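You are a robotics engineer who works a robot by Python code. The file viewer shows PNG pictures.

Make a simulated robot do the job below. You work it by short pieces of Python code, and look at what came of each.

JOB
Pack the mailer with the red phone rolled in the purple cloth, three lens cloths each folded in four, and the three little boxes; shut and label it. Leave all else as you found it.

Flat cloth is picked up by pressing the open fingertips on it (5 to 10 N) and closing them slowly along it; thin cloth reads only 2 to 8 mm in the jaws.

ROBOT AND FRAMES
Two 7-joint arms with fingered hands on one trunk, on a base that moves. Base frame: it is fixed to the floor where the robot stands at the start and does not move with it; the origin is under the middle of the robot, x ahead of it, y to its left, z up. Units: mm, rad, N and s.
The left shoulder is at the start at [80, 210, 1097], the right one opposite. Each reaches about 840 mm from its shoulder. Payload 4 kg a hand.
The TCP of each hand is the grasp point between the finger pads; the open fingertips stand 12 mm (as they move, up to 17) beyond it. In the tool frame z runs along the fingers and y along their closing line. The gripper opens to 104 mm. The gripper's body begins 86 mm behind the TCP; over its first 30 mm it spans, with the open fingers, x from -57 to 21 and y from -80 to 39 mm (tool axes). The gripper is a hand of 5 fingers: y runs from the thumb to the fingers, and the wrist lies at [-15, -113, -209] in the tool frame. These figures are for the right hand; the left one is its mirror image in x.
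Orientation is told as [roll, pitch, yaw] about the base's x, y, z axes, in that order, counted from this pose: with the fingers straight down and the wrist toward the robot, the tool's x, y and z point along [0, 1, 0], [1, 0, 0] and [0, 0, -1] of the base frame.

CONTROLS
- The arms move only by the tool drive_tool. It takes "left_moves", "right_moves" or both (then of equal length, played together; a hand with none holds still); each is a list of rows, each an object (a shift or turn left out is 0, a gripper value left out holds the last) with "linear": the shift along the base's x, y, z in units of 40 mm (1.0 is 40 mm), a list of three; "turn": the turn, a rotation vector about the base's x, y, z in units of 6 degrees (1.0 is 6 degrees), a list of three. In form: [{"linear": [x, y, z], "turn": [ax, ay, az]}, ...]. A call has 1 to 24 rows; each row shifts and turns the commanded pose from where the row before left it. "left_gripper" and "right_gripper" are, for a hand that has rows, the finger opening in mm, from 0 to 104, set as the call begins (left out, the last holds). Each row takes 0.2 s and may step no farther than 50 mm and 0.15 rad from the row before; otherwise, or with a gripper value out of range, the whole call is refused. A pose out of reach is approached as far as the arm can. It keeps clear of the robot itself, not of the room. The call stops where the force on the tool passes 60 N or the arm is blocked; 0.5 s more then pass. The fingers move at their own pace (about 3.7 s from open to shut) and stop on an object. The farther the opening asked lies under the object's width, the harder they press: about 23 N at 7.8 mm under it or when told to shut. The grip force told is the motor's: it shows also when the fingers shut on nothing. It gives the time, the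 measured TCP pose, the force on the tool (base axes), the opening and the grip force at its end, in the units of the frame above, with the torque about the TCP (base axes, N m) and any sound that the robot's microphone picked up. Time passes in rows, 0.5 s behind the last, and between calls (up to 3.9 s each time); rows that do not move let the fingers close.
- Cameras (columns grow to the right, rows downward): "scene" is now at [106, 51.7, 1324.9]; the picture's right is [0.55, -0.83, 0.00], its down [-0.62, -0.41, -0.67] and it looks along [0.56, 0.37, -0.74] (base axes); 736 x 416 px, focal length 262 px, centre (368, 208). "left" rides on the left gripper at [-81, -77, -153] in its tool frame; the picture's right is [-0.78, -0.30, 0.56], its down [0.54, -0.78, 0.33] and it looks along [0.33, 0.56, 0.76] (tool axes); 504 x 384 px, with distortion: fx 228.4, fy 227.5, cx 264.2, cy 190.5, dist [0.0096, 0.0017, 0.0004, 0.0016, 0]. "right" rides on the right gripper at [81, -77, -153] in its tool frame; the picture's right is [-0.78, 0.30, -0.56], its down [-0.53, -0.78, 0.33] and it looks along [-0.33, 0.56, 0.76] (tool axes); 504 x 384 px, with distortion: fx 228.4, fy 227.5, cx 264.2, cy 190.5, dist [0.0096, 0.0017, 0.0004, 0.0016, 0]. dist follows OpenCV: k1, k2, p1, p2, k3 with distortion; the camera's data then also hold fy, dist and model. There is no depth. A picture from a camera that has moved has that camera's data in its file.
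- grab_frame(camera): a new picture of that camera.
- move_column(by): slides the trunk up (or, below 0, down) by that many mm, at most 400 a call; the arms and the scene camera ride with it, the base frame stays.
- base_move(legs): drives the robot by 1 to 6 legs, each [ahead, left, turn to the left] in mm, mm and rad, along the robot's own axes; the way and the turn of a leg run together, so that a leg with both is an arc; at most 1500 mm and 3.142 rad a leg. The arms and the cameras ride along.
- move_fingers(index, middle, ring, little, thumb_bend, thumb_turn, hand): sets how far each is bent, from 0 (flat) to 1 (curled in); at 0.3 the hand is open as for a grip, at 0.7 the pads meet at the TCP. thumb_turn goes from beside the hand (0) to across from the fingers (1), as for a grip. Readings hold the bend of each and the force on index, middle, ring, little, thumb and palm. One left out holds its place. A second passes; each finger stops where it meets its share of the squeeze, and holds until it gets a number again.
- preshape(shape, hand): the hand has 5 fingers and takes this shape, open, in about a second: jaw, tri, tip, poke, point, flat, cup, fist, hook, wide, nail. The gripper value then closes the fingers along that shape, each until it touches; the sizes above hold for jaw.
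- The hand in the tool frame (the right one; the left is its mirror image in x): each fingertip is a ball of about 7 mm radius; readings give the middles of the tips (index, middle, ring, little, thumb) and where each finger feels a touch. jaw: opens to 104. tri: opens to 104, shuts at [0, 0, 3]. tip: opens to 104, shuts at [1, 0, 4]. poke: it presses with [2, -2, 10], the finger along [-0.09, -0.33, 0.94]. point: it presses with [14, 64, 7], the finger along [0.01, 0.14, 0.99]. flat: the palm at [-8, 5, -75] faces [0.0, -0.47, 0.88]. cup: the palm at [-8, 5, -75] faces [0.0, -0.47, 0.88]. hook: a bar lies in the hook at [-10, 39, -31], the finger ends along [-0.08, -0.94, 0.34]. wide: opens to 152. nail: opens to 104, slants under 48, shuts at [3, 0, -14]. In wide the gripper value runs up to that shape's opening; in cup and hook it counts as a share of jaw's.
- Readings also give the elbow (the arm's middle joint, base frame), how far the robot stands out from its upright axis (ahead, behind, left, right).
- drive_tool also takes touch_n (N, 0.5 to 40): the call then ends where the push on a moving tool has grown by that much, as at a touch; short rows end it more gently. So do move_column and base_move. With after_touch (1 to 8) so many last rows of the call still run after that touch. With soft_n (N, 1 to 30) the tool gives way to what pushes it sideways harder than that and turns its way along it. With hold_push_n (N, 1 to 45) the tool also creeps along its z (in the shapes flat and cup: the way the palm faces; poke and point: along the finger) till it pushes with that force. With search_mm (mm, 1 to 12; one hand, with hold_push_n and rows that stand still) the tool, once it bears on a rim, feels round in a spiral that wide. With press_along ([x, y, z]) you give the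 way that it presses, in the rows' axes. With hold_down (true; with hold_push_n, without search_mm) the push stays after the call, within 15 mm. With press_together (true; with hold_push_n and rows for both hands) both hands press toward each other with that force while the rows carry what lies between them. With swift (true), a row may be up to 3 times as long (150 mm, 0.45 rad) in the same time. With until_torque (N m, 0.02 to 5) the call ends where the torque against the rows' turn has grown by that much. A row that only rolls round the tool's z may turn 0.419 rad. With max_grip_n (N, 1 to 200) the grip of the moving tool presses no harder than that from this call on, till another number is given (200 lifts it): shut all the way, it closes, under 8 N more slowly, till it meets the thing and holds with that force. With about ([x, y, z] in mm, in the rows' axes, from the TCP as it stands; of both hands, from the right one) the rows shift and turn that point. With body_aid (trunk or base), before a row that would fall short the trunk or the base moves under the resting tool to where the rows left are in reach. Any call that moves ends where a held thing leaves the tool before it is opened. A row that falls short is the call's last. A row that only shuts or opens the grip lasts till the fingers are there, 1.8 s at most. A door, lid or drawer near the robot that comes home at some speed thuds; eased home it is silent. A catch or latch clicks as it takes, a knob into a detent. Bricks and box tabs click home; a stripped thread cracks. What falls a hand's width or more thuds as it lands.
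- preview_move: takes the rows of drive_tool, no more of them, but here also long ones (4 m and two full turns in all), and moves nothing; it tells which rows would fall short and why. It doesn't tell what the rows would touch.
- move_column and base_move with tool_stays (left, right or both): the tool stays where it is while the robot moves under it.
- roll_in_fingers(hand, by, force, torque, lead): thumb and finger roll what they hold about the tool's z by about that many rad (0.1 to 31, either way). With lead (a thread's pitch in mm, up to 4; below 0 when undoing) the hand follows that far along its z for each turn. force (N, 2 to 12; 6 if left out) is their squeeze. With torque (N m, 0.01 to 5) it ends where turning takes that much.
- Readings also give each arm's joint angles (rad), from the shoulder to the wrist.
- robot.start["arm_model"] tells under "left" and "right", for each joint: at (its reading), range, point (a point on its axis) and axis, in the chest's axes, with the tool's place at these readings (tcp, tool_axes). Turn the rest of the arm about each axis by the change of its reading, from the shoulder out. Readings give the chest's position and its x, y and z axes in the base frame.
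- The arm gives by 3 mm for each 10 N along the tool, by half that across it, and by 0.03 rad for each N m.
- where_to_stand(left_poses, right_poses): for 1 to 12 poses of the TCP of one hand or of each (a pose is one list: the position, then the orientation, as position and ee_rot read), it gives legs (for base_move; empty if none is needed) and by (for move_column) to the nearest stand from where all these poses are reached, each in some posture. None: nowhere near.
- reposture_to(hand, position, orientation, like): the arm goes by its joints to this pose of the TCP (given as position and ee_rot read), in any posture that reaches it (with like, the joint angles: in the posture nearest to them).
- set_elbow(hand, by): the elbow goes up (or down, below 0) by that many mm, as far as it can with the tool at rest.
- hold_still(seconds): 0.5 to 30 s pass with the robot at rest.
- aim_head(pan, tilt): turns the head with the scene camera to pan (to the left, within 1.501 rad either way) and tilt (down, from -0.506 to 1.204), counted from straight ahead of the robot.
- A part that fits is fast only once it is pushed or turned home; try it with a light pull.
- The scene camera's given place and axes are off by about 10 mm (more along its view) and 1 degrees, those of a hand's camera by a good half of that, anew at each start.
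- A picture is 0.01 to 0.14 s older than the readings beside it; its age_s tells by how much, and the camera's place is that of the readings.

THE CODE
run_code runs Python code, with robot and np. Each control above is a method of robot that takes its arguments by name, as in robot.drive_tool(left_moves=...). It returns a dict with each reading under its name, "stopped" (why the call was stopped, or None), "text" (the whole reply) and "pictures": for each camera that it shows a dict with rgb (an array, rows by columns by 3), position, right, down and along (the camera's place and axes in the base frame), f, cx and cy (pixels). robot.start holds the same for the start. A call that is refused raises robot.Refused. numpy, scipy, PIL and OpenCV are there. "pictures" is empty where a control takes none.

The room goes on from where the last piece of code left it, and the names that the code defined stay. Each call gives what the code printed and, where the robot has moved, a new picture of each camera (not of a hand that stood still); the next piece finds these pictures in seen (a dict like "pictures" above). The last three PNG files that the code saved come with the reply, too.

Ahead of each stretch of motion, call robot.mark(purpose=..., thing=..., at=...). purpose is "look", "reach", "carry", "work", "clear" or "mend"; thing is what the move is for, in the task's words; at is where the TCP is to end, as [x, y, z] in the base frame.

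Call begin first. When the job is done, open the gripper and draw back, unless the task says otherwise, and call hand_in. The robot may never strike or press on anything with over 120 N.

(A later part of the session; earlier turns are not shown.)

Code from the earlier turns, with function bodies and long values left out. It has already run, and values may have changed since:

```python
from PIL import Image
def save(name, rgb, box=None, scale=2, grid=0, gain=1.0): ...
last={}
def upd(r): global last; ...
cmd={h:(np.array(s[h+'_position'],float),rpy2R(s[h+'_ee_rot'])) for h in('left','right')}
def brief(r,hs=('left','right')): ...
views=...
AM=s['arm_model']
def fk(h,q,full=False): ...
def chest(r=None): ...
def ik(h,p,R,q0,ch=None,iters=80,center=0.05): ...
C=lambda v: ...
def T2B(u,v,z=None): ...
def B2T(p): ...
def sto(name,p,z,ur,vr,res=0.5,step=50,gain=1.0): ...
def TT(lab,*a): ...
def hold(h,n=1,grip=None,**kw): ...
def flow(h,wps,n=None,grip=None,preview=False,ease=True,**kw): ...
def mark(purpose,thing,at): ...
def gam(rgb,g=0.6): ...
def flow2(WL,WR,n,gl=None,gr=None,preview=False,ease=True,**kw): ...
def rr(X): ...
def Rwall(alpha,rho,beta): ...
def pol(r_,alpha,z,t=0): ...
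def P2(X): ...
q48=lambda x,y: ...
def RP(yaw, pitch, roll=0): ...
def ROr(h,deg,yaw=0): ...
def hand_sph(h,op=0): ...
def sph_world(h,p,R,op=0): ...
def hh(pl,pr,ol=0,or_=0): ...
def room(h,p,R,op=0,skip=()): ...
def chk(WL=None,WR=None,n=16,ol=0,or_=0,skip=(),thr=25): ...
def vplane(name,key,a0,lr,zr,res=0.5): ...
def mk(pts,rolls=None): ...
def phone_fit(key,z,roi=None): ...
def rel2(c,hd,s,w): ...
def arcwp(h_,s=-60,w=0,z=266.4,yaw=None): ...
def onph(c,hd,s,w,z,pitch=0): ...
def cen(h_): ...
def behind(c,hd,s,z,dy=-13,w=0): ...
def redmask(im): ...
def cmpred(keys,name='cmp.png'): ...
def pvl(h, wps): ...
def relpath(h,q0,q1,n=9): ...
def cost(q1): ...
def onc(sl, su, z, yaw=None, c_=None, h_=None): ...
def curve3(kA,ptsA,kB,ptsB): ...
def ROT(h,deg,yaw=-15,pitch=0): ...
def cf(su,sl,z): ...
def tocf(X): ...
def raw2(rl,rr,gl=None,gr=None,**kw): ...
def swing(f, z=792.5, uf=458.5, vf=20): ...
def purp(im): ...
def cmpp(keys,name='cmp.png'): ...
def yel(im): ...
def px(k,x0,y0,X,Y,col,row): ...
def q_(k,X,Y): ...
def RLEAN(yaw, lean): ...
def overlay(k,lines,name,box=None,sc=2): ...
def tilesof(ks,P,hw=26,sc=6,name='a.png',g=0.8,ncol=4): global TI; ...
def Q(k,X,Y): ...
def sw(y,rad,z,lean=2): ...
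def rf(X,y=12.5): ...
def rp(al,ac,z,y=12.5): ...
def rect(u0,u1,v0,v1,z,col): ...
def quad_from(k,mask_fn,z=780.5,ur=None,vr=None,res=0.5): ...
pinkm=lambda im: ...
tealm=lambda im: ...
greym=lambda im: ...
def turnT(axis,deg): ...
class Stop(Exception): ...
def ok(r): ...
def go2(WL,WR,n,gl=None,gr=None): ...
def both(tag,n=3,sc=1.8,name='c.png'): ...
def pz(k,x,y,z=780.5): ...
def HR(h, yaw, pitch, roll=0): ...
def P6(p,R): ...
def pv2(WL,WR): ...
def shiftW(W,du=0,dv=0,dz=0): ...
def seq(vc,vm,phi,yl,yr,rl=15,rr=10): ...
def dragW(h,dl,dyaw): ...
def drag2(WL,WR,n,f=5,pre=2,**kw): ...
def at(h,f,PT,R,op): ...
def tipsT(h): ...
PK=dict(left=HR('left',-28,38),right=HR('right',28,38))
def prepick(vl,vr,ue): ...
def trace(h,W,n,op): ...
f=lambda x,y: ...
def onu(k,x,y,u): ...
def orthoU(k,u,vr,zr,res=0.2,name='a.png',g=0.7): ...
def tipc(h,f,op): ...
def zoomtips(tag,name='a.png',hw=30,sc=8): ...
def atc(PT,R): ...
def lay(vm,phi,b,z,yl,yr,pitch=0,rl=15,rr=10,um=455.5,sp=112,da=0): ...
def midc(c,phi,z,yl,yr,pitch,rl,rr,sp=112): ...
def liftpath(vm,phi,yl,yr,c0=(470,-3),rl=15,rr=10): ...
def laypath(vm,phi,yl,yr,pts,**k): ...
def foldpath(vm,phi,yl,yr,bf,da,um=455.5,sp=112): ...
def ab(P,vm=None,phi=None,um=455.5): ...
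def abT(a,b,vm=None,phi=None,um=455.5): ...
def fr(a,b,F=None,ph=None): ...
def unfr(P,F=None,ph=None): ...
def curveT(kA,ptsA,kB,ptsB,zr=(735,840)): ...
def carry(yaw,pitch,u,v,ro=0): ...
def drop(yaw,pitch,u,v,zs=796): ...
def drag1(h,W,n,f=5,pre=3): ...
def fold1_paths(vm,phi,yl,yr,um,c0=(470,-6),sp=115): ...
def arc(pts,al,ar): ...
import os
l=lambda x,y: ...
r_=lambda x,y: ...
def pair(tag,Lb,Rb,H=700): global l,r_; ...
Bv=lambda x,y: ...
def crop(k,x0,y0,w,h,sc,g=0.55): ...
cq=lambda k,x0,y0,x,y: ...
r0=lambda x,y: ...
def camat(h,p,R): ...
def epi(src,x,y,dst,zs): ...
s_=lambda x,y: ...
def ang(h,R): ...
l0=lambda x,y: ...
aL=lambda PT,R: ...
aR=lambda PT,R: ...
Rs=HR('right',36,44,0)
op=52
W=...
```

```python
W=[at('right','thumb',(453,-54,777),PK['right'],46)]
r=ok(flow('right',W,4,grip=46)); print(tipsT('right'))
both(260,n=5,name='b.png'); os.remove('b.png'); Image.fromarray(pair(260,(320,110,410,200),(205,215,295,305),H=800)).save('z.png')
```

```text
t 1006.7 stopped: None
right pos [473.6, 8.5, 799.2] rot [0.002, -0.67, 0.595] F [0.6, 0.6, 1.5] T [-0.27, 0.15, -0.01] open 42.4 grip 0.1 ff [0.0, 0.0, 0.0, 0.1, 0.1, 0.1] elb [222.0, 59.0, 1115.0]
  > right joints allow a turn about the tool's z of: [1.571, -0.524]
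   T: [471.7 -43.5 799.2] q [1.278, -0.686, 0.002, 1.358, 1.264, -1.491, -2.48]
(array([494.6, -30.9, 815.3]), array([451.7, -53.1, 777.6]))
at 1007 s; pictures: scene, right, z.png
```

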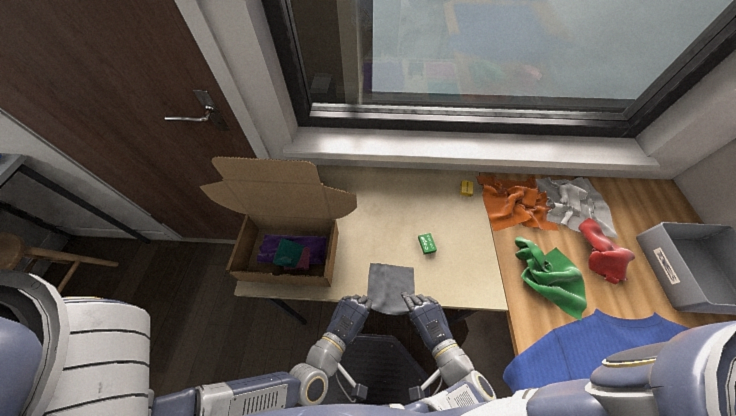

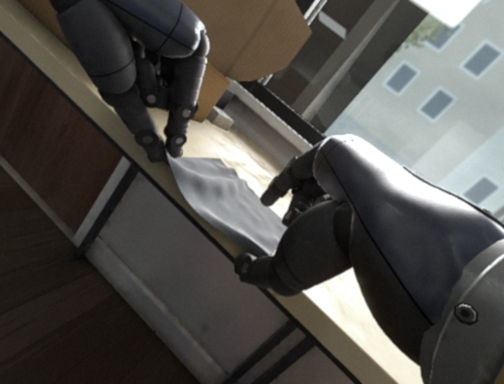

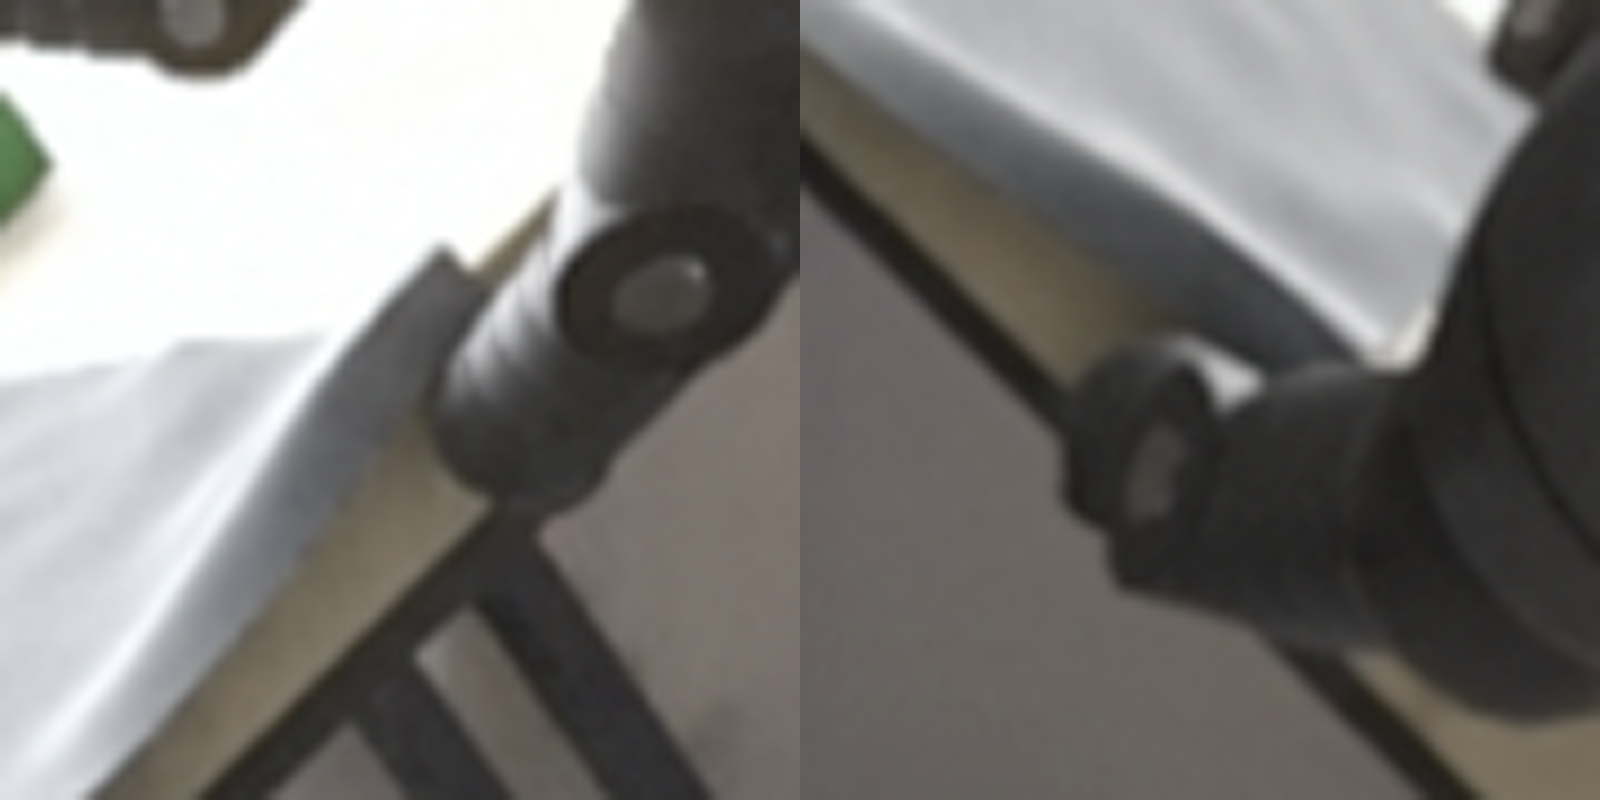

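```python
Rk=PK['right']; op=46
W1=[at('right','index',(492,-33,802),Rk,op),at('right','index',(493,-34,786.8),Rk,op)]
W2=[at('right','index',(504,-34,786.8),Rk,op)]
W3=[at('right','thumb',(466,-56,753),Rk,op)]
for w in W1+W2: print(B2T(w[0]+w[1]@tipc('right','thumb',op)))
chk(None,W1+W2+W3,12,0,op)
r=ok(flow('right',W1,5)); print(tipsT('right'))
r=ok(flow('right',W2+W3,6)); print(tipsT('right'))
both(261,n=5); Image.fromarray(pair(261,(310,110,410,210),(205,195,305,295),H=800)).save('z.png')
```

```text
[449.6 -56.1 764.9]
[450.6 -57.1 749.7]
[461.6 -57.1 749.7]
hand-hand min (50, 25, 25) row 0 | tcp dist [106, 107, 108, 110, 111, 112, 110]
   left {'table': ((6, 4), 0)}
   right {'table': ((-1, 0), 7)}
t 1008.0 stopped: None
right pos [471.5, 5.4, 772.2] rot [0.002, -0.67, 0.595] F [0.4, -0.1, 2.5] T [-0.36, 0.21, 0.24] open 42.6 grip 0.1 ff [0.1, 0.1, 0.1, 0.0, 0.0, 0.0] elb [227.0, 43.0, 1100.0]
  > right joints allow a turn about the tool's z of: [1.92, -4.538]
   T: [469.2 -46.4 772.2] q [1.269, -0.611, 0.014, 1.22, 1.272, -1.478, -2.543]
(array([492.1, -33.7, 788.3]), array([449.3, -56. , 750.6]))
t 1009.5 stopped: None
right pos [487.2, 7.8, 775.9] rot [0.003, -0.668, 0.595] F [-0.5, -0.8, 1.8] T [-0.32, 0.09, 0.15] open 46.6 grip 0.1 ff [0.1, 0.1, 0.0, 0.1, 0.1, 0.0] elb [229.0, 44.0, 1101.0]
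  > right joints allow a turn about the tool's z of: [1.92, -4.363]
   T: [485.1 -45.7 775.9] q [1.288, -0.613, -0.044, 1.239, 1.272, -1.442, -2.512]
(array([507.2, -33.6, 792.4]), array([465.1, -55.3, 754.3]))
at 1010 s; pictures: scene, right, c.png, z.png
```

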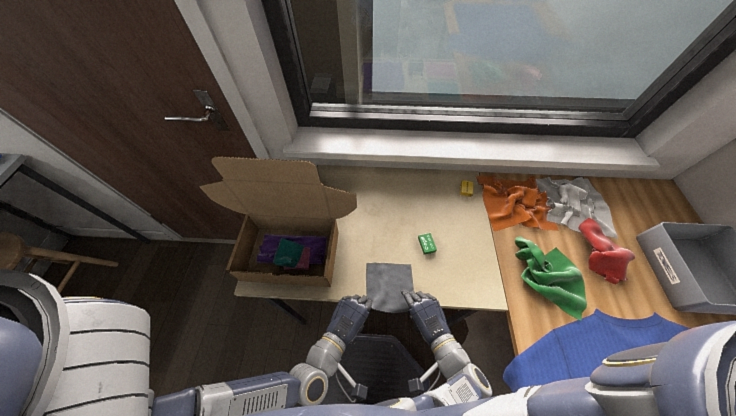

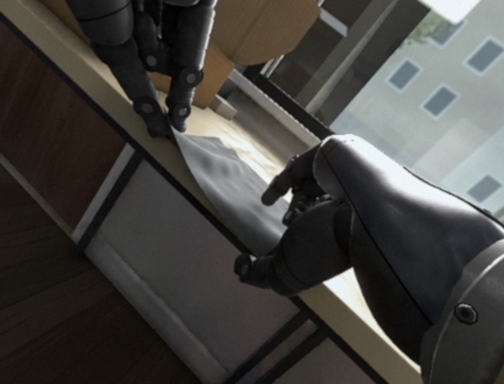

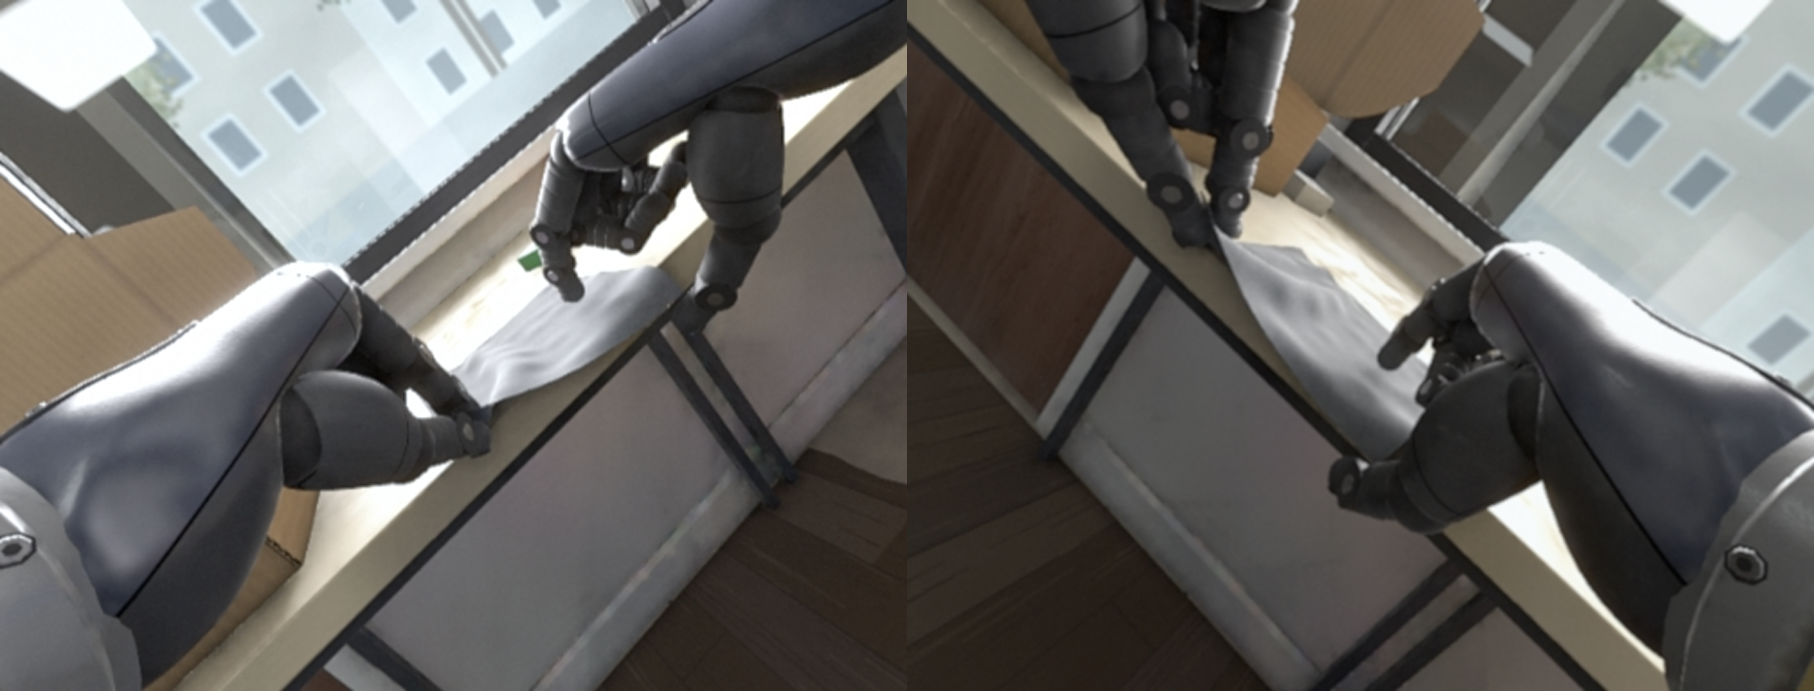

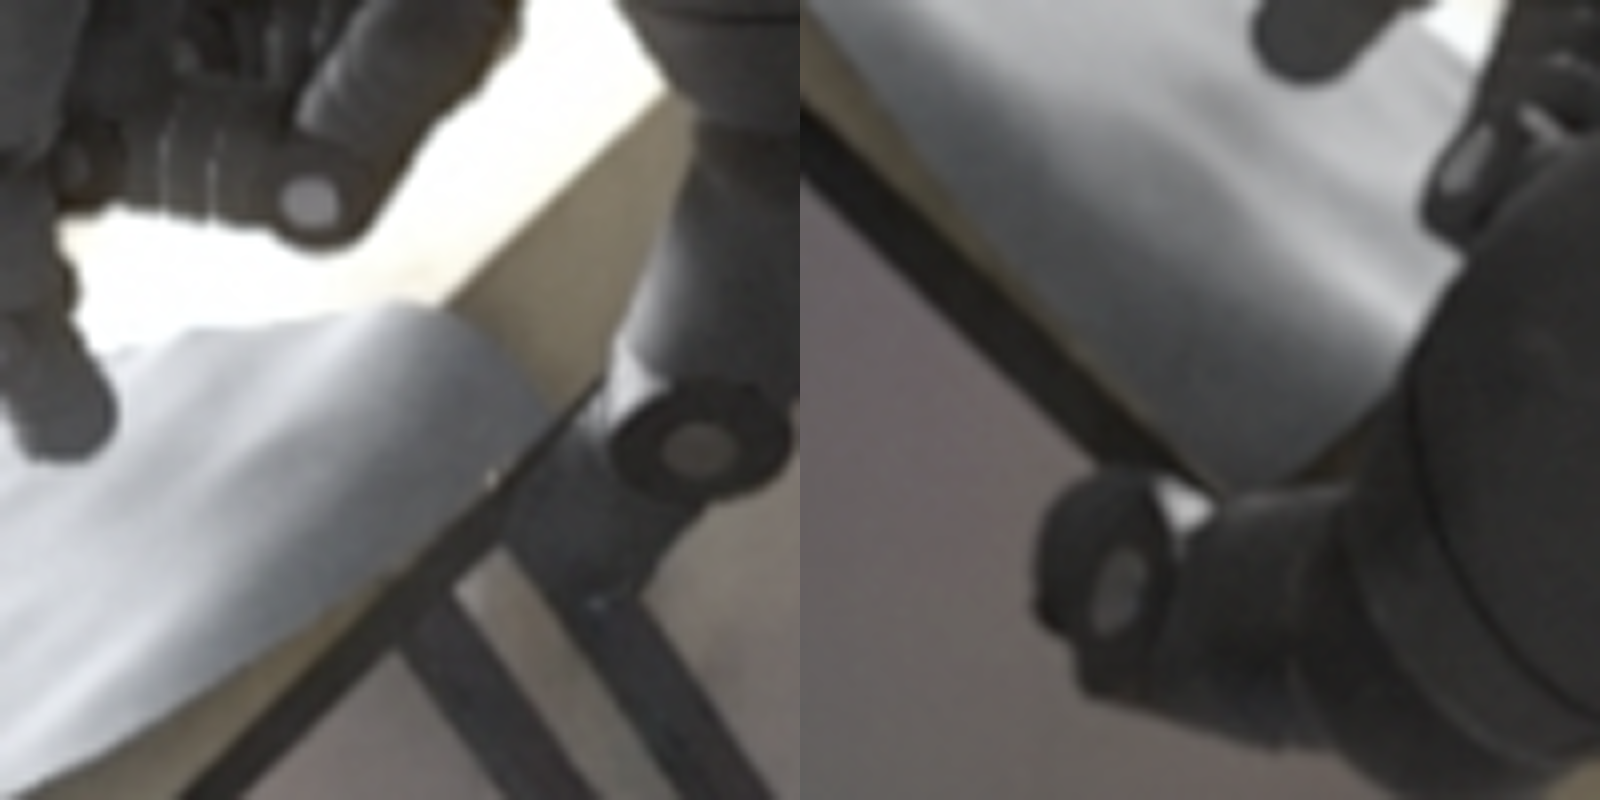

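```python
TT('corner',('L261',*l(553,415)),('R261',*r_(1245,505)))
for nm,k,pts in (('L','L261',[l(480,500),l(400,570),l(300,640),l(150,730)]),('R','R261',[r_(1170,450),r_(1100,385),r_(1000,270),r_(900,130)])):
    for p_ in pts: print(nm,np.round(p_,1),[onu(k,*p_,u)[1:].tolist() for u in (455,460,465,470)])
sto('a.png',C('S261'),780.5,(430,640),(-110,110),0.3,20)
```

```text
corner [466.3 -61.1 766.8] [0.4, 0.4]
L [369.6 172.1] [[-40.7, 772.5], [-43.8, 769.6], [-47.0, 766.8], [-50.1, 763.9]]
L [359.6 180.8] [[-28.8, 773.2], [-31.6, 770.3], [-34.3, 767.5], [-37.1, 764.6]]
L [347.1 189.6] [[-15.3, 775.4], [-17.6, 772.7], [-20.0, 769.9], [-22.3, 767.1]]
L [328.3 200.8] [[3.4, 780.0], [1.6, 777.3], [-0.2, 774.6], [-1.9, 772.0]]
R [250.8 250.8] [[-52.8, 771.2], [-52.8, 768.5], [-52.8, 765.8], [-52.9, 763.1]]
R [242.1 242.7] [[-44.8, 771.0], [-44.5, 768.3], [-44.2, 765.6], [-44.0, 762.9]]
R [229.6 228.3] [[-31.8, 772.3], [-31.1, 769.6], [-30.4, 767.0], [-29.7, 764.3]]
R [217.1 210.8] [[-17.3, 775.3], [-16.1, 772.8], [-14.9, 770.2], [-13.6, 767.7]]
at 1010 s; pictures: a.png
```

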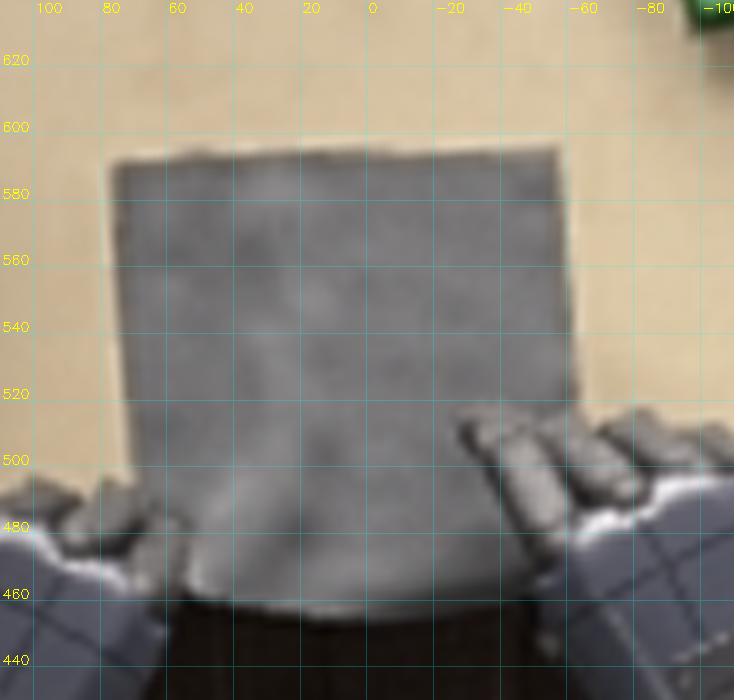

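```python
W=[at('right','thumb',P,Rk,op) for P in [(471.5,-47,754),(471.7,-47,764),(469,-49,772),(466,-51,777.5)]]
r=ok(flow('right',W,8)); print(tipsT('right'))
both(262,n=5,name='b.png'); os.remove('b.png'); Image.fromarray(pair(262,(310,110,410,210),(205,205,305,305),H=800)).save('z.png')
```

```text
t 1011.4 stopped: None
right pos [486.2, 13.1, 800.0] rot [0.002, -0.67, 0.597] F [-0.6, -0.4, -0.3] T [-0.17, -0.04, 0.05] open 46.8 grip 0.1 ff [0.1, 0.0, 0.0, 0.1, 0.1, 0.0] elb [221.0, 58.0, 1115.0]
  > right joints allow a turn about the tool's z of: [1.571, -0.524]
   T: [484.7 -40.3 800. ] q [1.276, -0.684, -0.045, 1.361, 1.272, -1.447, -2.461]
(array([506.7, -28.2, 816.6]), array([464.7, -50. , 778.4]))
at 1011 s; pictures: scene, right, z.png
```

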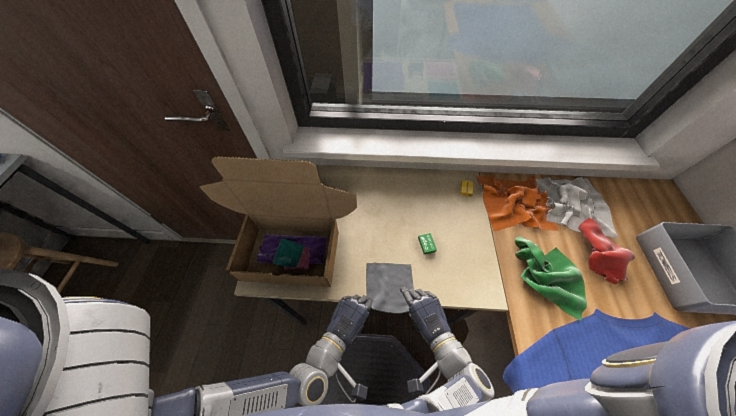

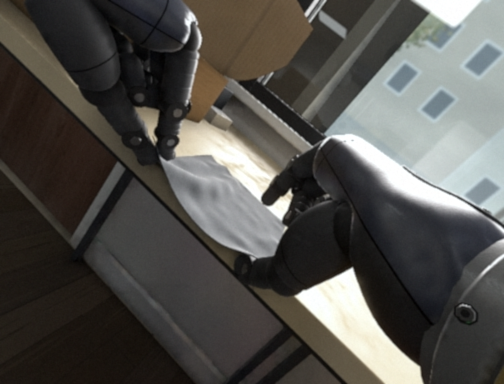

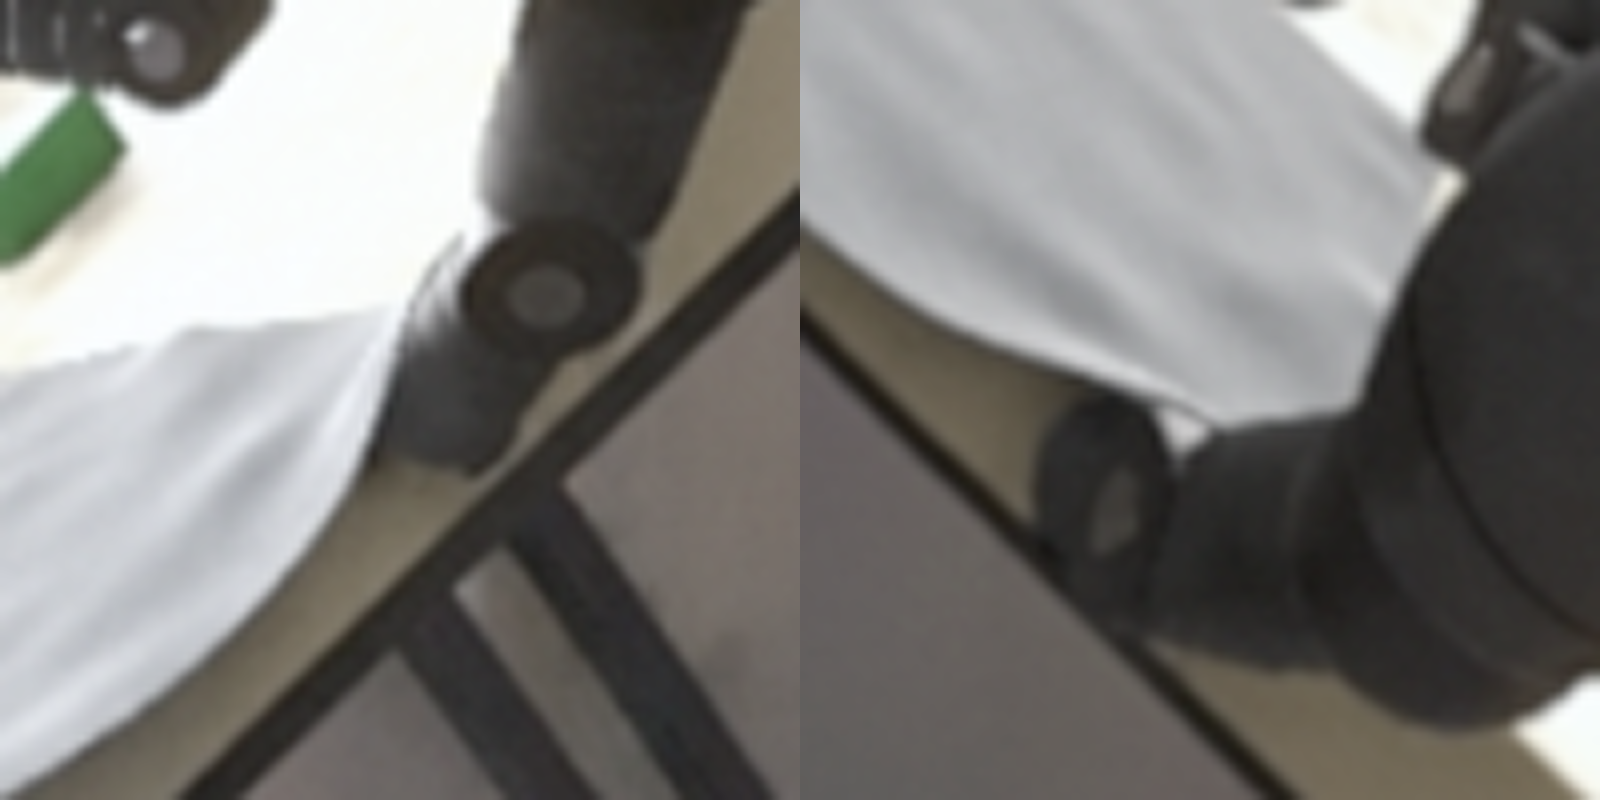

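```python
CR=[at('right','thumb',(466.5,-52.5,780.5),Rk,0)]
mark('work','grey lens cloth',T2B(500,-2,868))
r=ok(flow('right',CR,10,grip=0,ease=False,max_grip_n=12))
if r['right_grip_force']<6: r=ok(hold('right',2))
print([tipsT(h) for h in cmd])
both(263,n=4)
VM,PHI,YL,YR,UM,SP=40,84,21,90,446,108
W,D=fold1_paths(VM,PHI,YL,YR,UM,c0=(471,5),sp=SP)
print([l_[:260] for l_ in pv2([w[0] for w in W+D],[w[1] for w in W+D]).split('\n') if 'fingertips' not in l_])
chk([w[0] for w in W+D],[w[1] for w in W+D],24)
```

```text
t 1013.9 stopped: None
right pos [472.3, 0.8, 788.7] rot [0.002, -0.67, 0.595] F [0.9, 1.4, 1.2] T [-0.42, 0.12, 0.09] open 0.0 grip 11.6 ff [0.1, 0.1, 0.0, 0.0, 0.0, 0.0] elb [224.0, 50.0, 1107.0]
  > right joints allow a turn about the tool's z of: [1.745, -0.524]
   T: [469.5 -51.  788.7] q [1.267, -0.646, 0.017, 1.307, 1.267, -1.496, -2.492]
[(array([475.2,  57.8, 792.9]), array([465.5,  63.7, 786.1])), (array([472.7, -47.3, 787. ]), array([464.8, -53.8, 779.7]))]
['left hand would fall short: row 5 (row 5: the arm would meet the other arm; short by 14.0 mm and 0.017 rad; another posture of the arm reaches the last pose; with body_aid the robot looks for a place from which the rows are in reach)', 'right hand would fall short: row 4, 5, 6, 7 (row 4: joint 1 at its end (1 is at the shoulder); short by 20.0 mm and 0.105 rad; another posture of the arm reaches the last pose; with body_aid the robot looks for a place from which the rows are in reach)']
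hand-hand min (40, 7, 7) row 14 | tcp dist [113, 110, 109, 109, 110, 112, 110, 106, 108, 111, 110, 110, 110]
   left {'table': ((6, 4), 0)}
   right {'table': ((2, 1), 0)}
at 1015 s; pictures: scene, right, c.png
```

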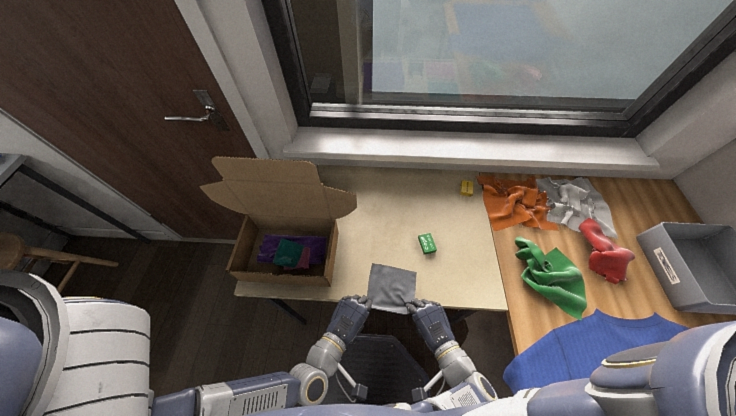

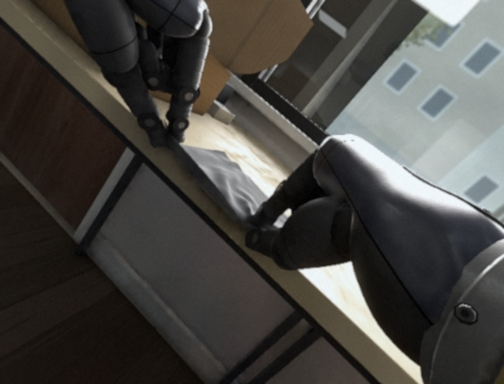

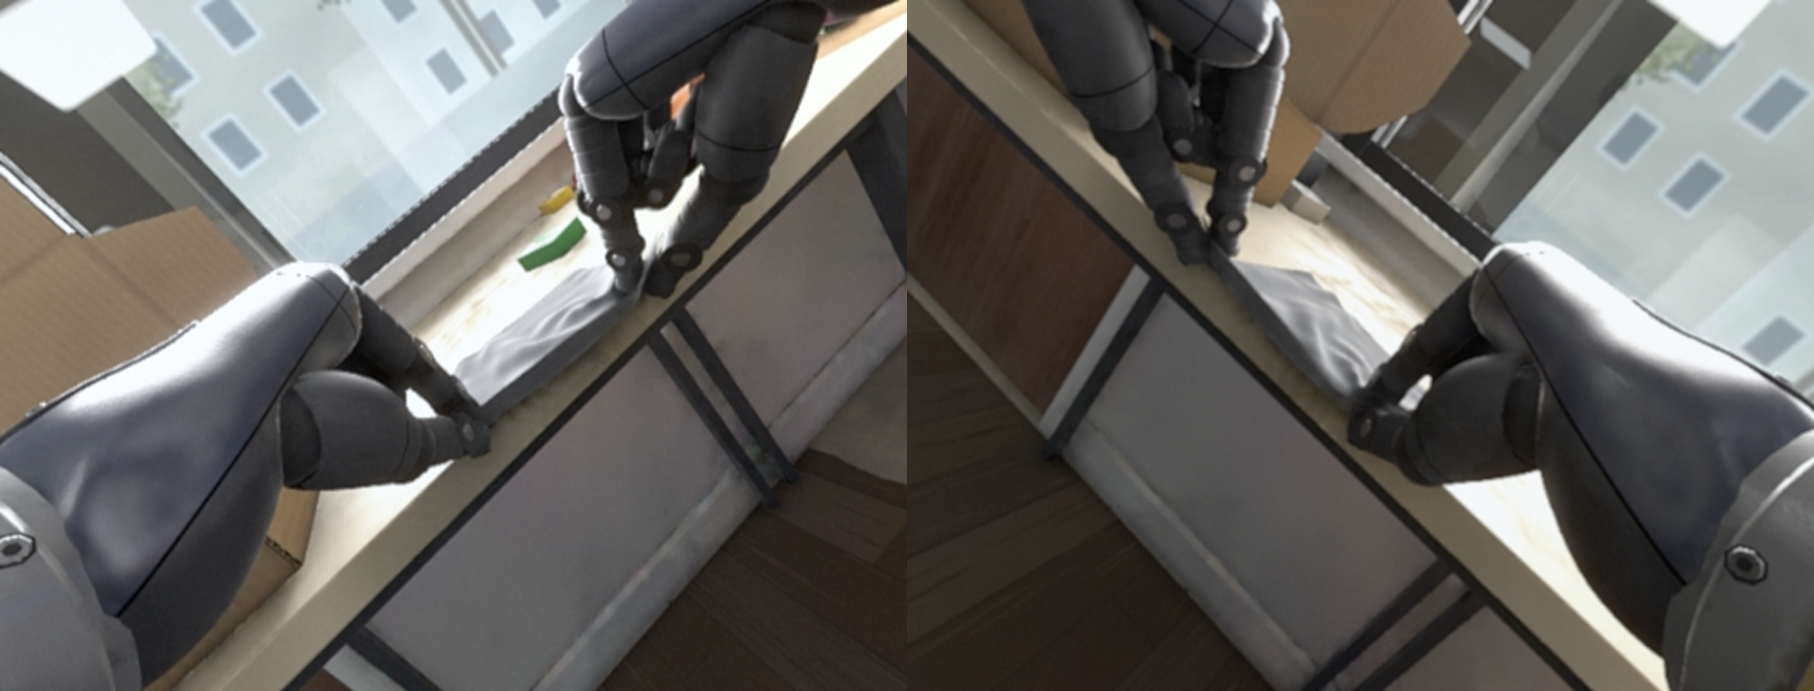

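```python
def selfmotion(h,p,R,q0,sgn,steps=60,ds=0.08):
    ch=chest(); cp,cR=ch; rg=np.array(AM[h]['range']); q=np.array(q0,float); out=[]; prev=None
    q,err,mg,j,el,wr=ik(h,p,R,q,ch,iters=60,center=0)
    for i in range(steps):
        pp,RR,pts,axs=fk(h,q,True); J=np.vstack([np.cross(axs,pp-pts).T/300,axs.T]); n=np.linalg.svd(J)[2][-1]
        if prev is None: n=n*sgn*np.sign(n[0] if abs(n[0])>1e-3 else 1)
        elif n@prev<0: n=-n
        prev=n; out.append((q.round(2),B2T(el).round(),round(mg,2),j))
        q,err,mg,j,el,wr=ik(h,p,R,q+ds*n,ch,iters=16,center=0)
        if mg<0.02: break
    return out
q0=last['right_joint angles']
for nm,(p,R) in (('now',cmd['right']),('W1',W[1][1])):
    for s in (1,-1):
        print(nm,s)
        for o in selfmotion('right',p,R,q0,s,steps=70)[::7]: print('   ',*o)
```

```text
now 1
    [ 1.3 -0.7  0.   1.3  1.3 -1.5 -2.5] [ 227.   25. 1107.] 0.5 2
    [ 1.7 -0.7  0.   1.3  0.9 -1.7 -2.6] [ 304.   33. 1107.] 0.2 1
now -1
    [ 1.3 -0.7  0.   1.3  1.3 -1.5 -2.5] [ 227.   25. 1107.] 0.5 2
    [ 0.9 -0.7  0.   1.3  1.6 -1.2 -2.5] [ 158.  -12. 1108.] 0.5 2
    [ 0.5 -0.7  0.   1.3  1.9 -1.  -2.5] [ 110.  -71. 1108.] 0.5 2
    [ 0.1 -0.7  0.   1.3  2.3 -0.8 -2.6] [  88. -138. 1109.] 0.37 7
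    [-0.2 -0.7  0.   1.3  2.7 -0.7 -2.8] [  89. -200. 1109.] 0.16 7
W1 1
    [ 1.3 -0.8 -0.4  1.9  0.6 -1.3 -1.7] [ 208.   48. 1135.] 0.37 2
    [ 1.6 -0.9 -0.4  1.9  0.5 -1.5 -2. ] [ 296.   87. 1168.] 0.22 1
W1 -1
    [ 1.3 -0.8 -0.4  1.9  0.6 -1.3 -1.7] [ 208.   48. 1135.] 0.37 2
    [ 0.8 -0.7 -0.3  1.9  0.8 -1.1 -1.5] [ 145.  -17. 1112.] 0.47 2
    [ 0.4 -0.6 -0.1  1.9  0.8 -0.9 -1.3] [ 110.  -93. 1100.] 0.54 2
    [-0.  -0.6  0.   1.9  0.9 -0.7 -1.1] [ 100. -170. 1098.] 0.55 2
    [-0.5 -0.6  0.2  1.9  0.8 -0.6 -0.8] [ 111. -245. 1103.] 0.52 2
    [-0.8 -0.7  0.3  1.9  0.7 -0.4 -0.4] [ 138. -307. 1114.] 0.46 2
    [-1.  -0.8  0.4  1.9  0.4 -0.3 -0. ] [ 169. -347. 1126.] 0.4 2
    [-1.2 -0.8  0.4  1.9  0.1 -0.3  0.4] [ 197. -373. 1138.] 0.35 2
    [-1.4 -0.8  0.4  1.9 -0.2 -0.3  0.8] [ 228. -394. 1149.] 0.3 2
    [-1.5 -0.9  0.4  1.9 -0.6 -0.3  1.2] [ 267. -411. 1164.] 0.24 2
at 1015 s; pictures: none, as the robot has not moved
```

```python
if flow2([w[0] for w in W[:2]],[w[1] for w in W[:2]],9,preview=True):
    r=ok(flow2([w[0] for w in W[:2]],[w[1] for w in W[:2]],9))
    sv=dict(cmd)
    r=upd(robot.set_elbow(hand='right',by=-float(last['right_elbow'][2]-1097))); brief(r,('right',)); print(last['right_joint angles'],B2T(last['right_elbow']))
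    WL=[w[0] for w in W[2:]]; WR=[w[1] for w in W[2:]]; a2=[w[0] for w in D]; b2=[w[1] for w in D]
    chk(WL+a2,WR+b2,24); g=flow2(WL+a2,WR+b2,24,preview=True)
    both(264); zoomtips(264)
```

```text
max step 12 mm 0.059 rad: every row is in reach
t 1017.6 stopped: None
left pos [488.1, 116.9, 872.6] rot [-0.143, -0.26, -0.169] F [-0.4, 0.3, 0.0] T [0.02, -0.08, -0.15] open 0.0 grip 12.8 ff [0.1, 0.0, 0.0, 0.0, 0.1, 0.0] elb [130.0, 403.0, 1087.0]
right pos [511.6, 8.1, 872.3] rot [0.092, -0.262, 0.71] F [1.1, -0.6, 0.7] T [-0.12, 0.25, 0.19] open 0.0 grip 12.2 ff [0.0, 0.0, 0.0, 0.1, 0.0, 0.0] elb [205.0, 74.0, 1137.0]
  > left joints allow a turn about the tool's z of: [0.698, -1.92]
  > right joints allow a turn about the tool's z of: [0.873, -4.887]
   left T: [498.   62.6 872.6] q [-0.843, -0.536, -0.08, 1.887, 2.393, 0.621, -2.042]
   right T: [509.4 -48.1 872.3] q [1.269, -0.789, -0.403, 1.92, 0.649, -1.328, -1.756]
t 1018.0 stopped: None
right pos [511.4, 8.2, 872.1] rot [0.092, -0.264, 0.71] F [1.2, -0.5, 0.7] T [-0.12, 0.27, 0.2] open 0.0 grip 11.8 ff [0.1, 0.0, 0.1, 0.0, 0.1, 0.0] elb [205.0, 74.0, 1137.0]
  > right hand out of reach, approached as far as the arm can: row 1
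[1.269, -0.789, -0.401, 1.92, 0.651, -1.328, -1.758] [ 211.9   51.1 1137. ]
hand-hand min (38, 25, 25) row 0 | tcp dist [110, 111, 113, 115, 115, 111, 108, 109, 112, 110, 110, 110, 110]
   left {}
   right {}
max step 24 mm 0.066 rad: left hand would fall short: row 16 (row 16: the arm would meet the other arm; short by 13.0 mm and 0.017 rad; another posture of the arm reaches the last pose; with body_aid the robot looks for a place from which the rows are in reach)
right hand would fall short: row 15, 17, 18, 19, 20, 21, 22, 23, 24 (row 15: joint 1 at its end (1 is at the shoulder); short by 6.0 mm and 0.052 rad; another posture of the arm reaches the last pose; with body_aid the robot looks for a place from which the rows are in reach)
left fingertips at the last pose, as now bent (base frame): [[458.0, 28.0, 815.0], [433.0, 48.0, 870.0], [425.0, 63.0, 872.0], [418.0, 74.0, 873.0], [447.0, 24.0, 813.0]]
right fingertips at the last pose, as now bent (base frame): [[559.0, 29.0, 816.0], [583.0, 19.0, 874.0], [600.0, 19.0, 879.0], [613.0, 19.0, 881.0], [565.0, 18.0, 814.0]]
at 1018 s; pictures: scene, right, left, c.png, a.png
```

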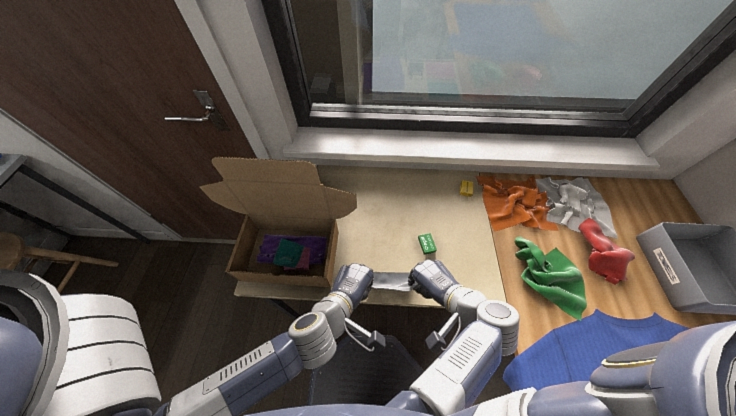

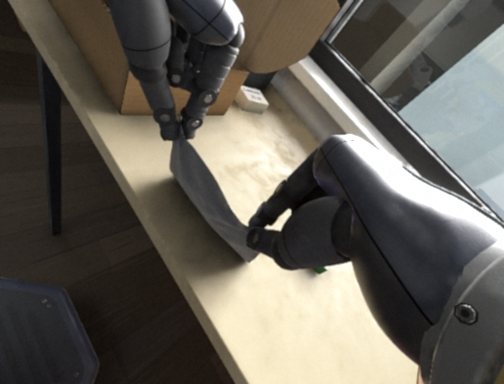

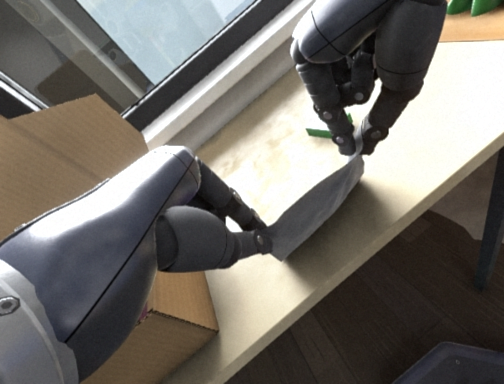

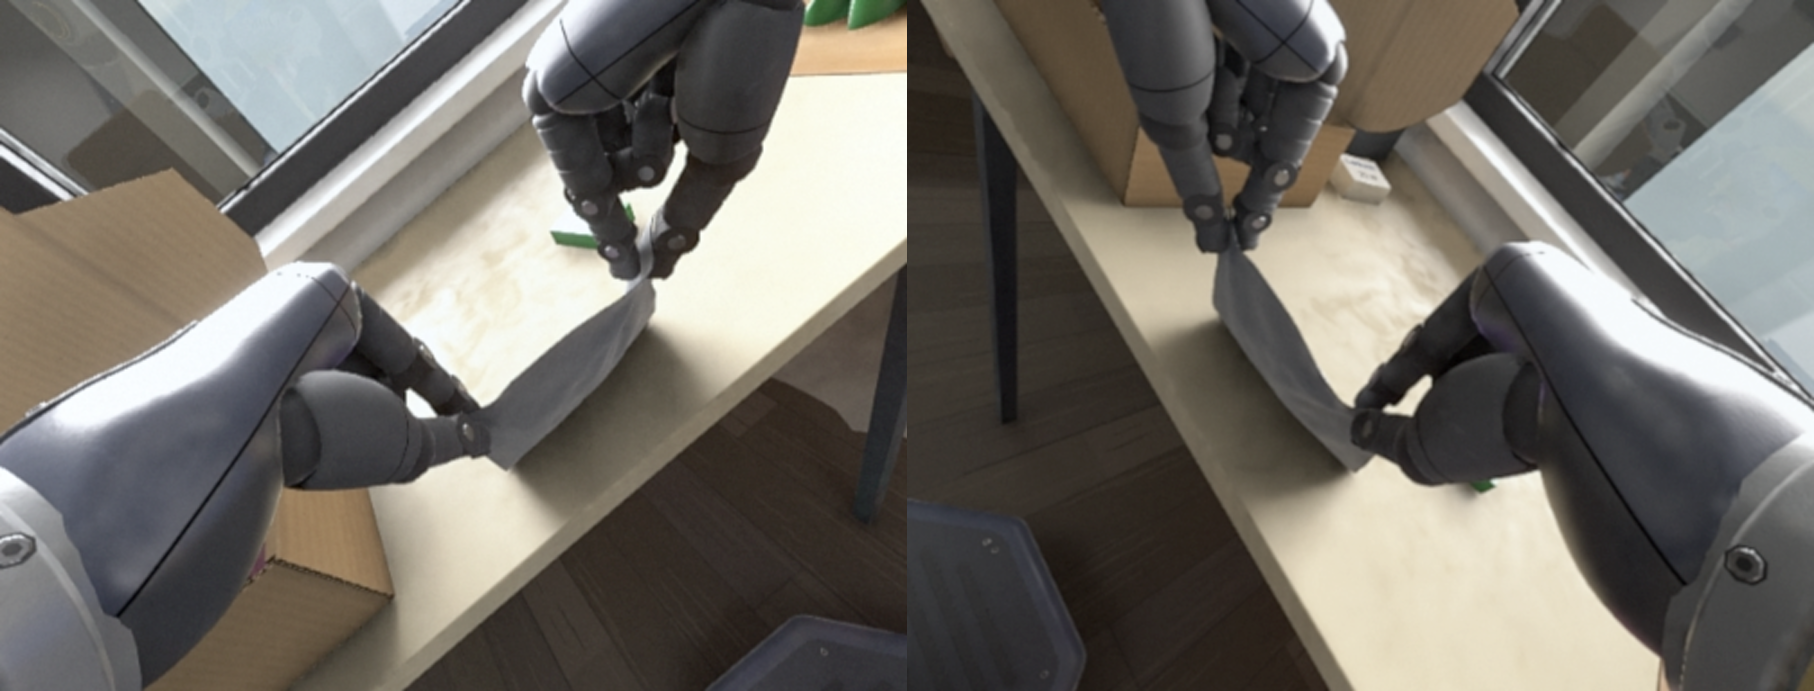

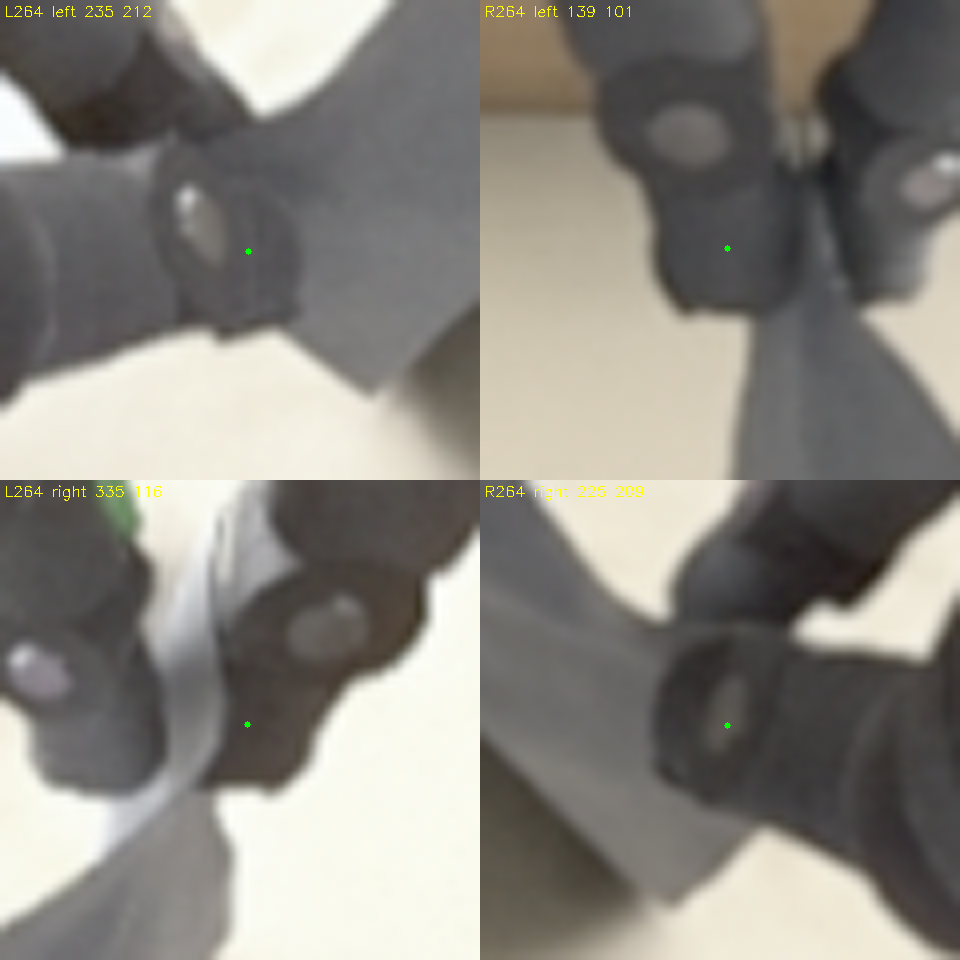

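```python
g=flow2(WL,WR,11,preview=True)
if g:
    r=ok(flow2(WL,WR,11))
    print(B2T(last['right_elbow']))
    for s in (1,-1):
        print(s)
        for o in selfmotion('right',*cmd['right'],last['right_joint angles'],s,steps=40)[::4]: print('   ',*o)
    flow2(a2,b2,11,preview=True)
    both(265)
```

```text
max step 22 mm 0.105 rad: right hand would fall short: row 10, 11 (row 10: joint 1 at its end (1 is at the shoulder); short by 18.0 mm and 0.07 rad; another posture of the arm reaches the last pose; with body_aid the robot looks for a place from which the rows are in reach)
left fingertips at the last pose, as now bent (base frame): [[458.0, 149.0, 921.0], [436.0, 168.0, 978.0], [425.0, 182.0, 980.0], [416.0, 191.0, 981.0], [447.0, 143.0, 920.0]]
right fingertips at the last pose, as now bent (base frame): [[559.0, 149.0, 922.0], [582.0, 146.0, 981.0], [599.0, 147.0, 986.0], [611.0, 147.0, 988.0], [565.0, 138.0, 921.0]]
at 1018 s; pictures: scene
```

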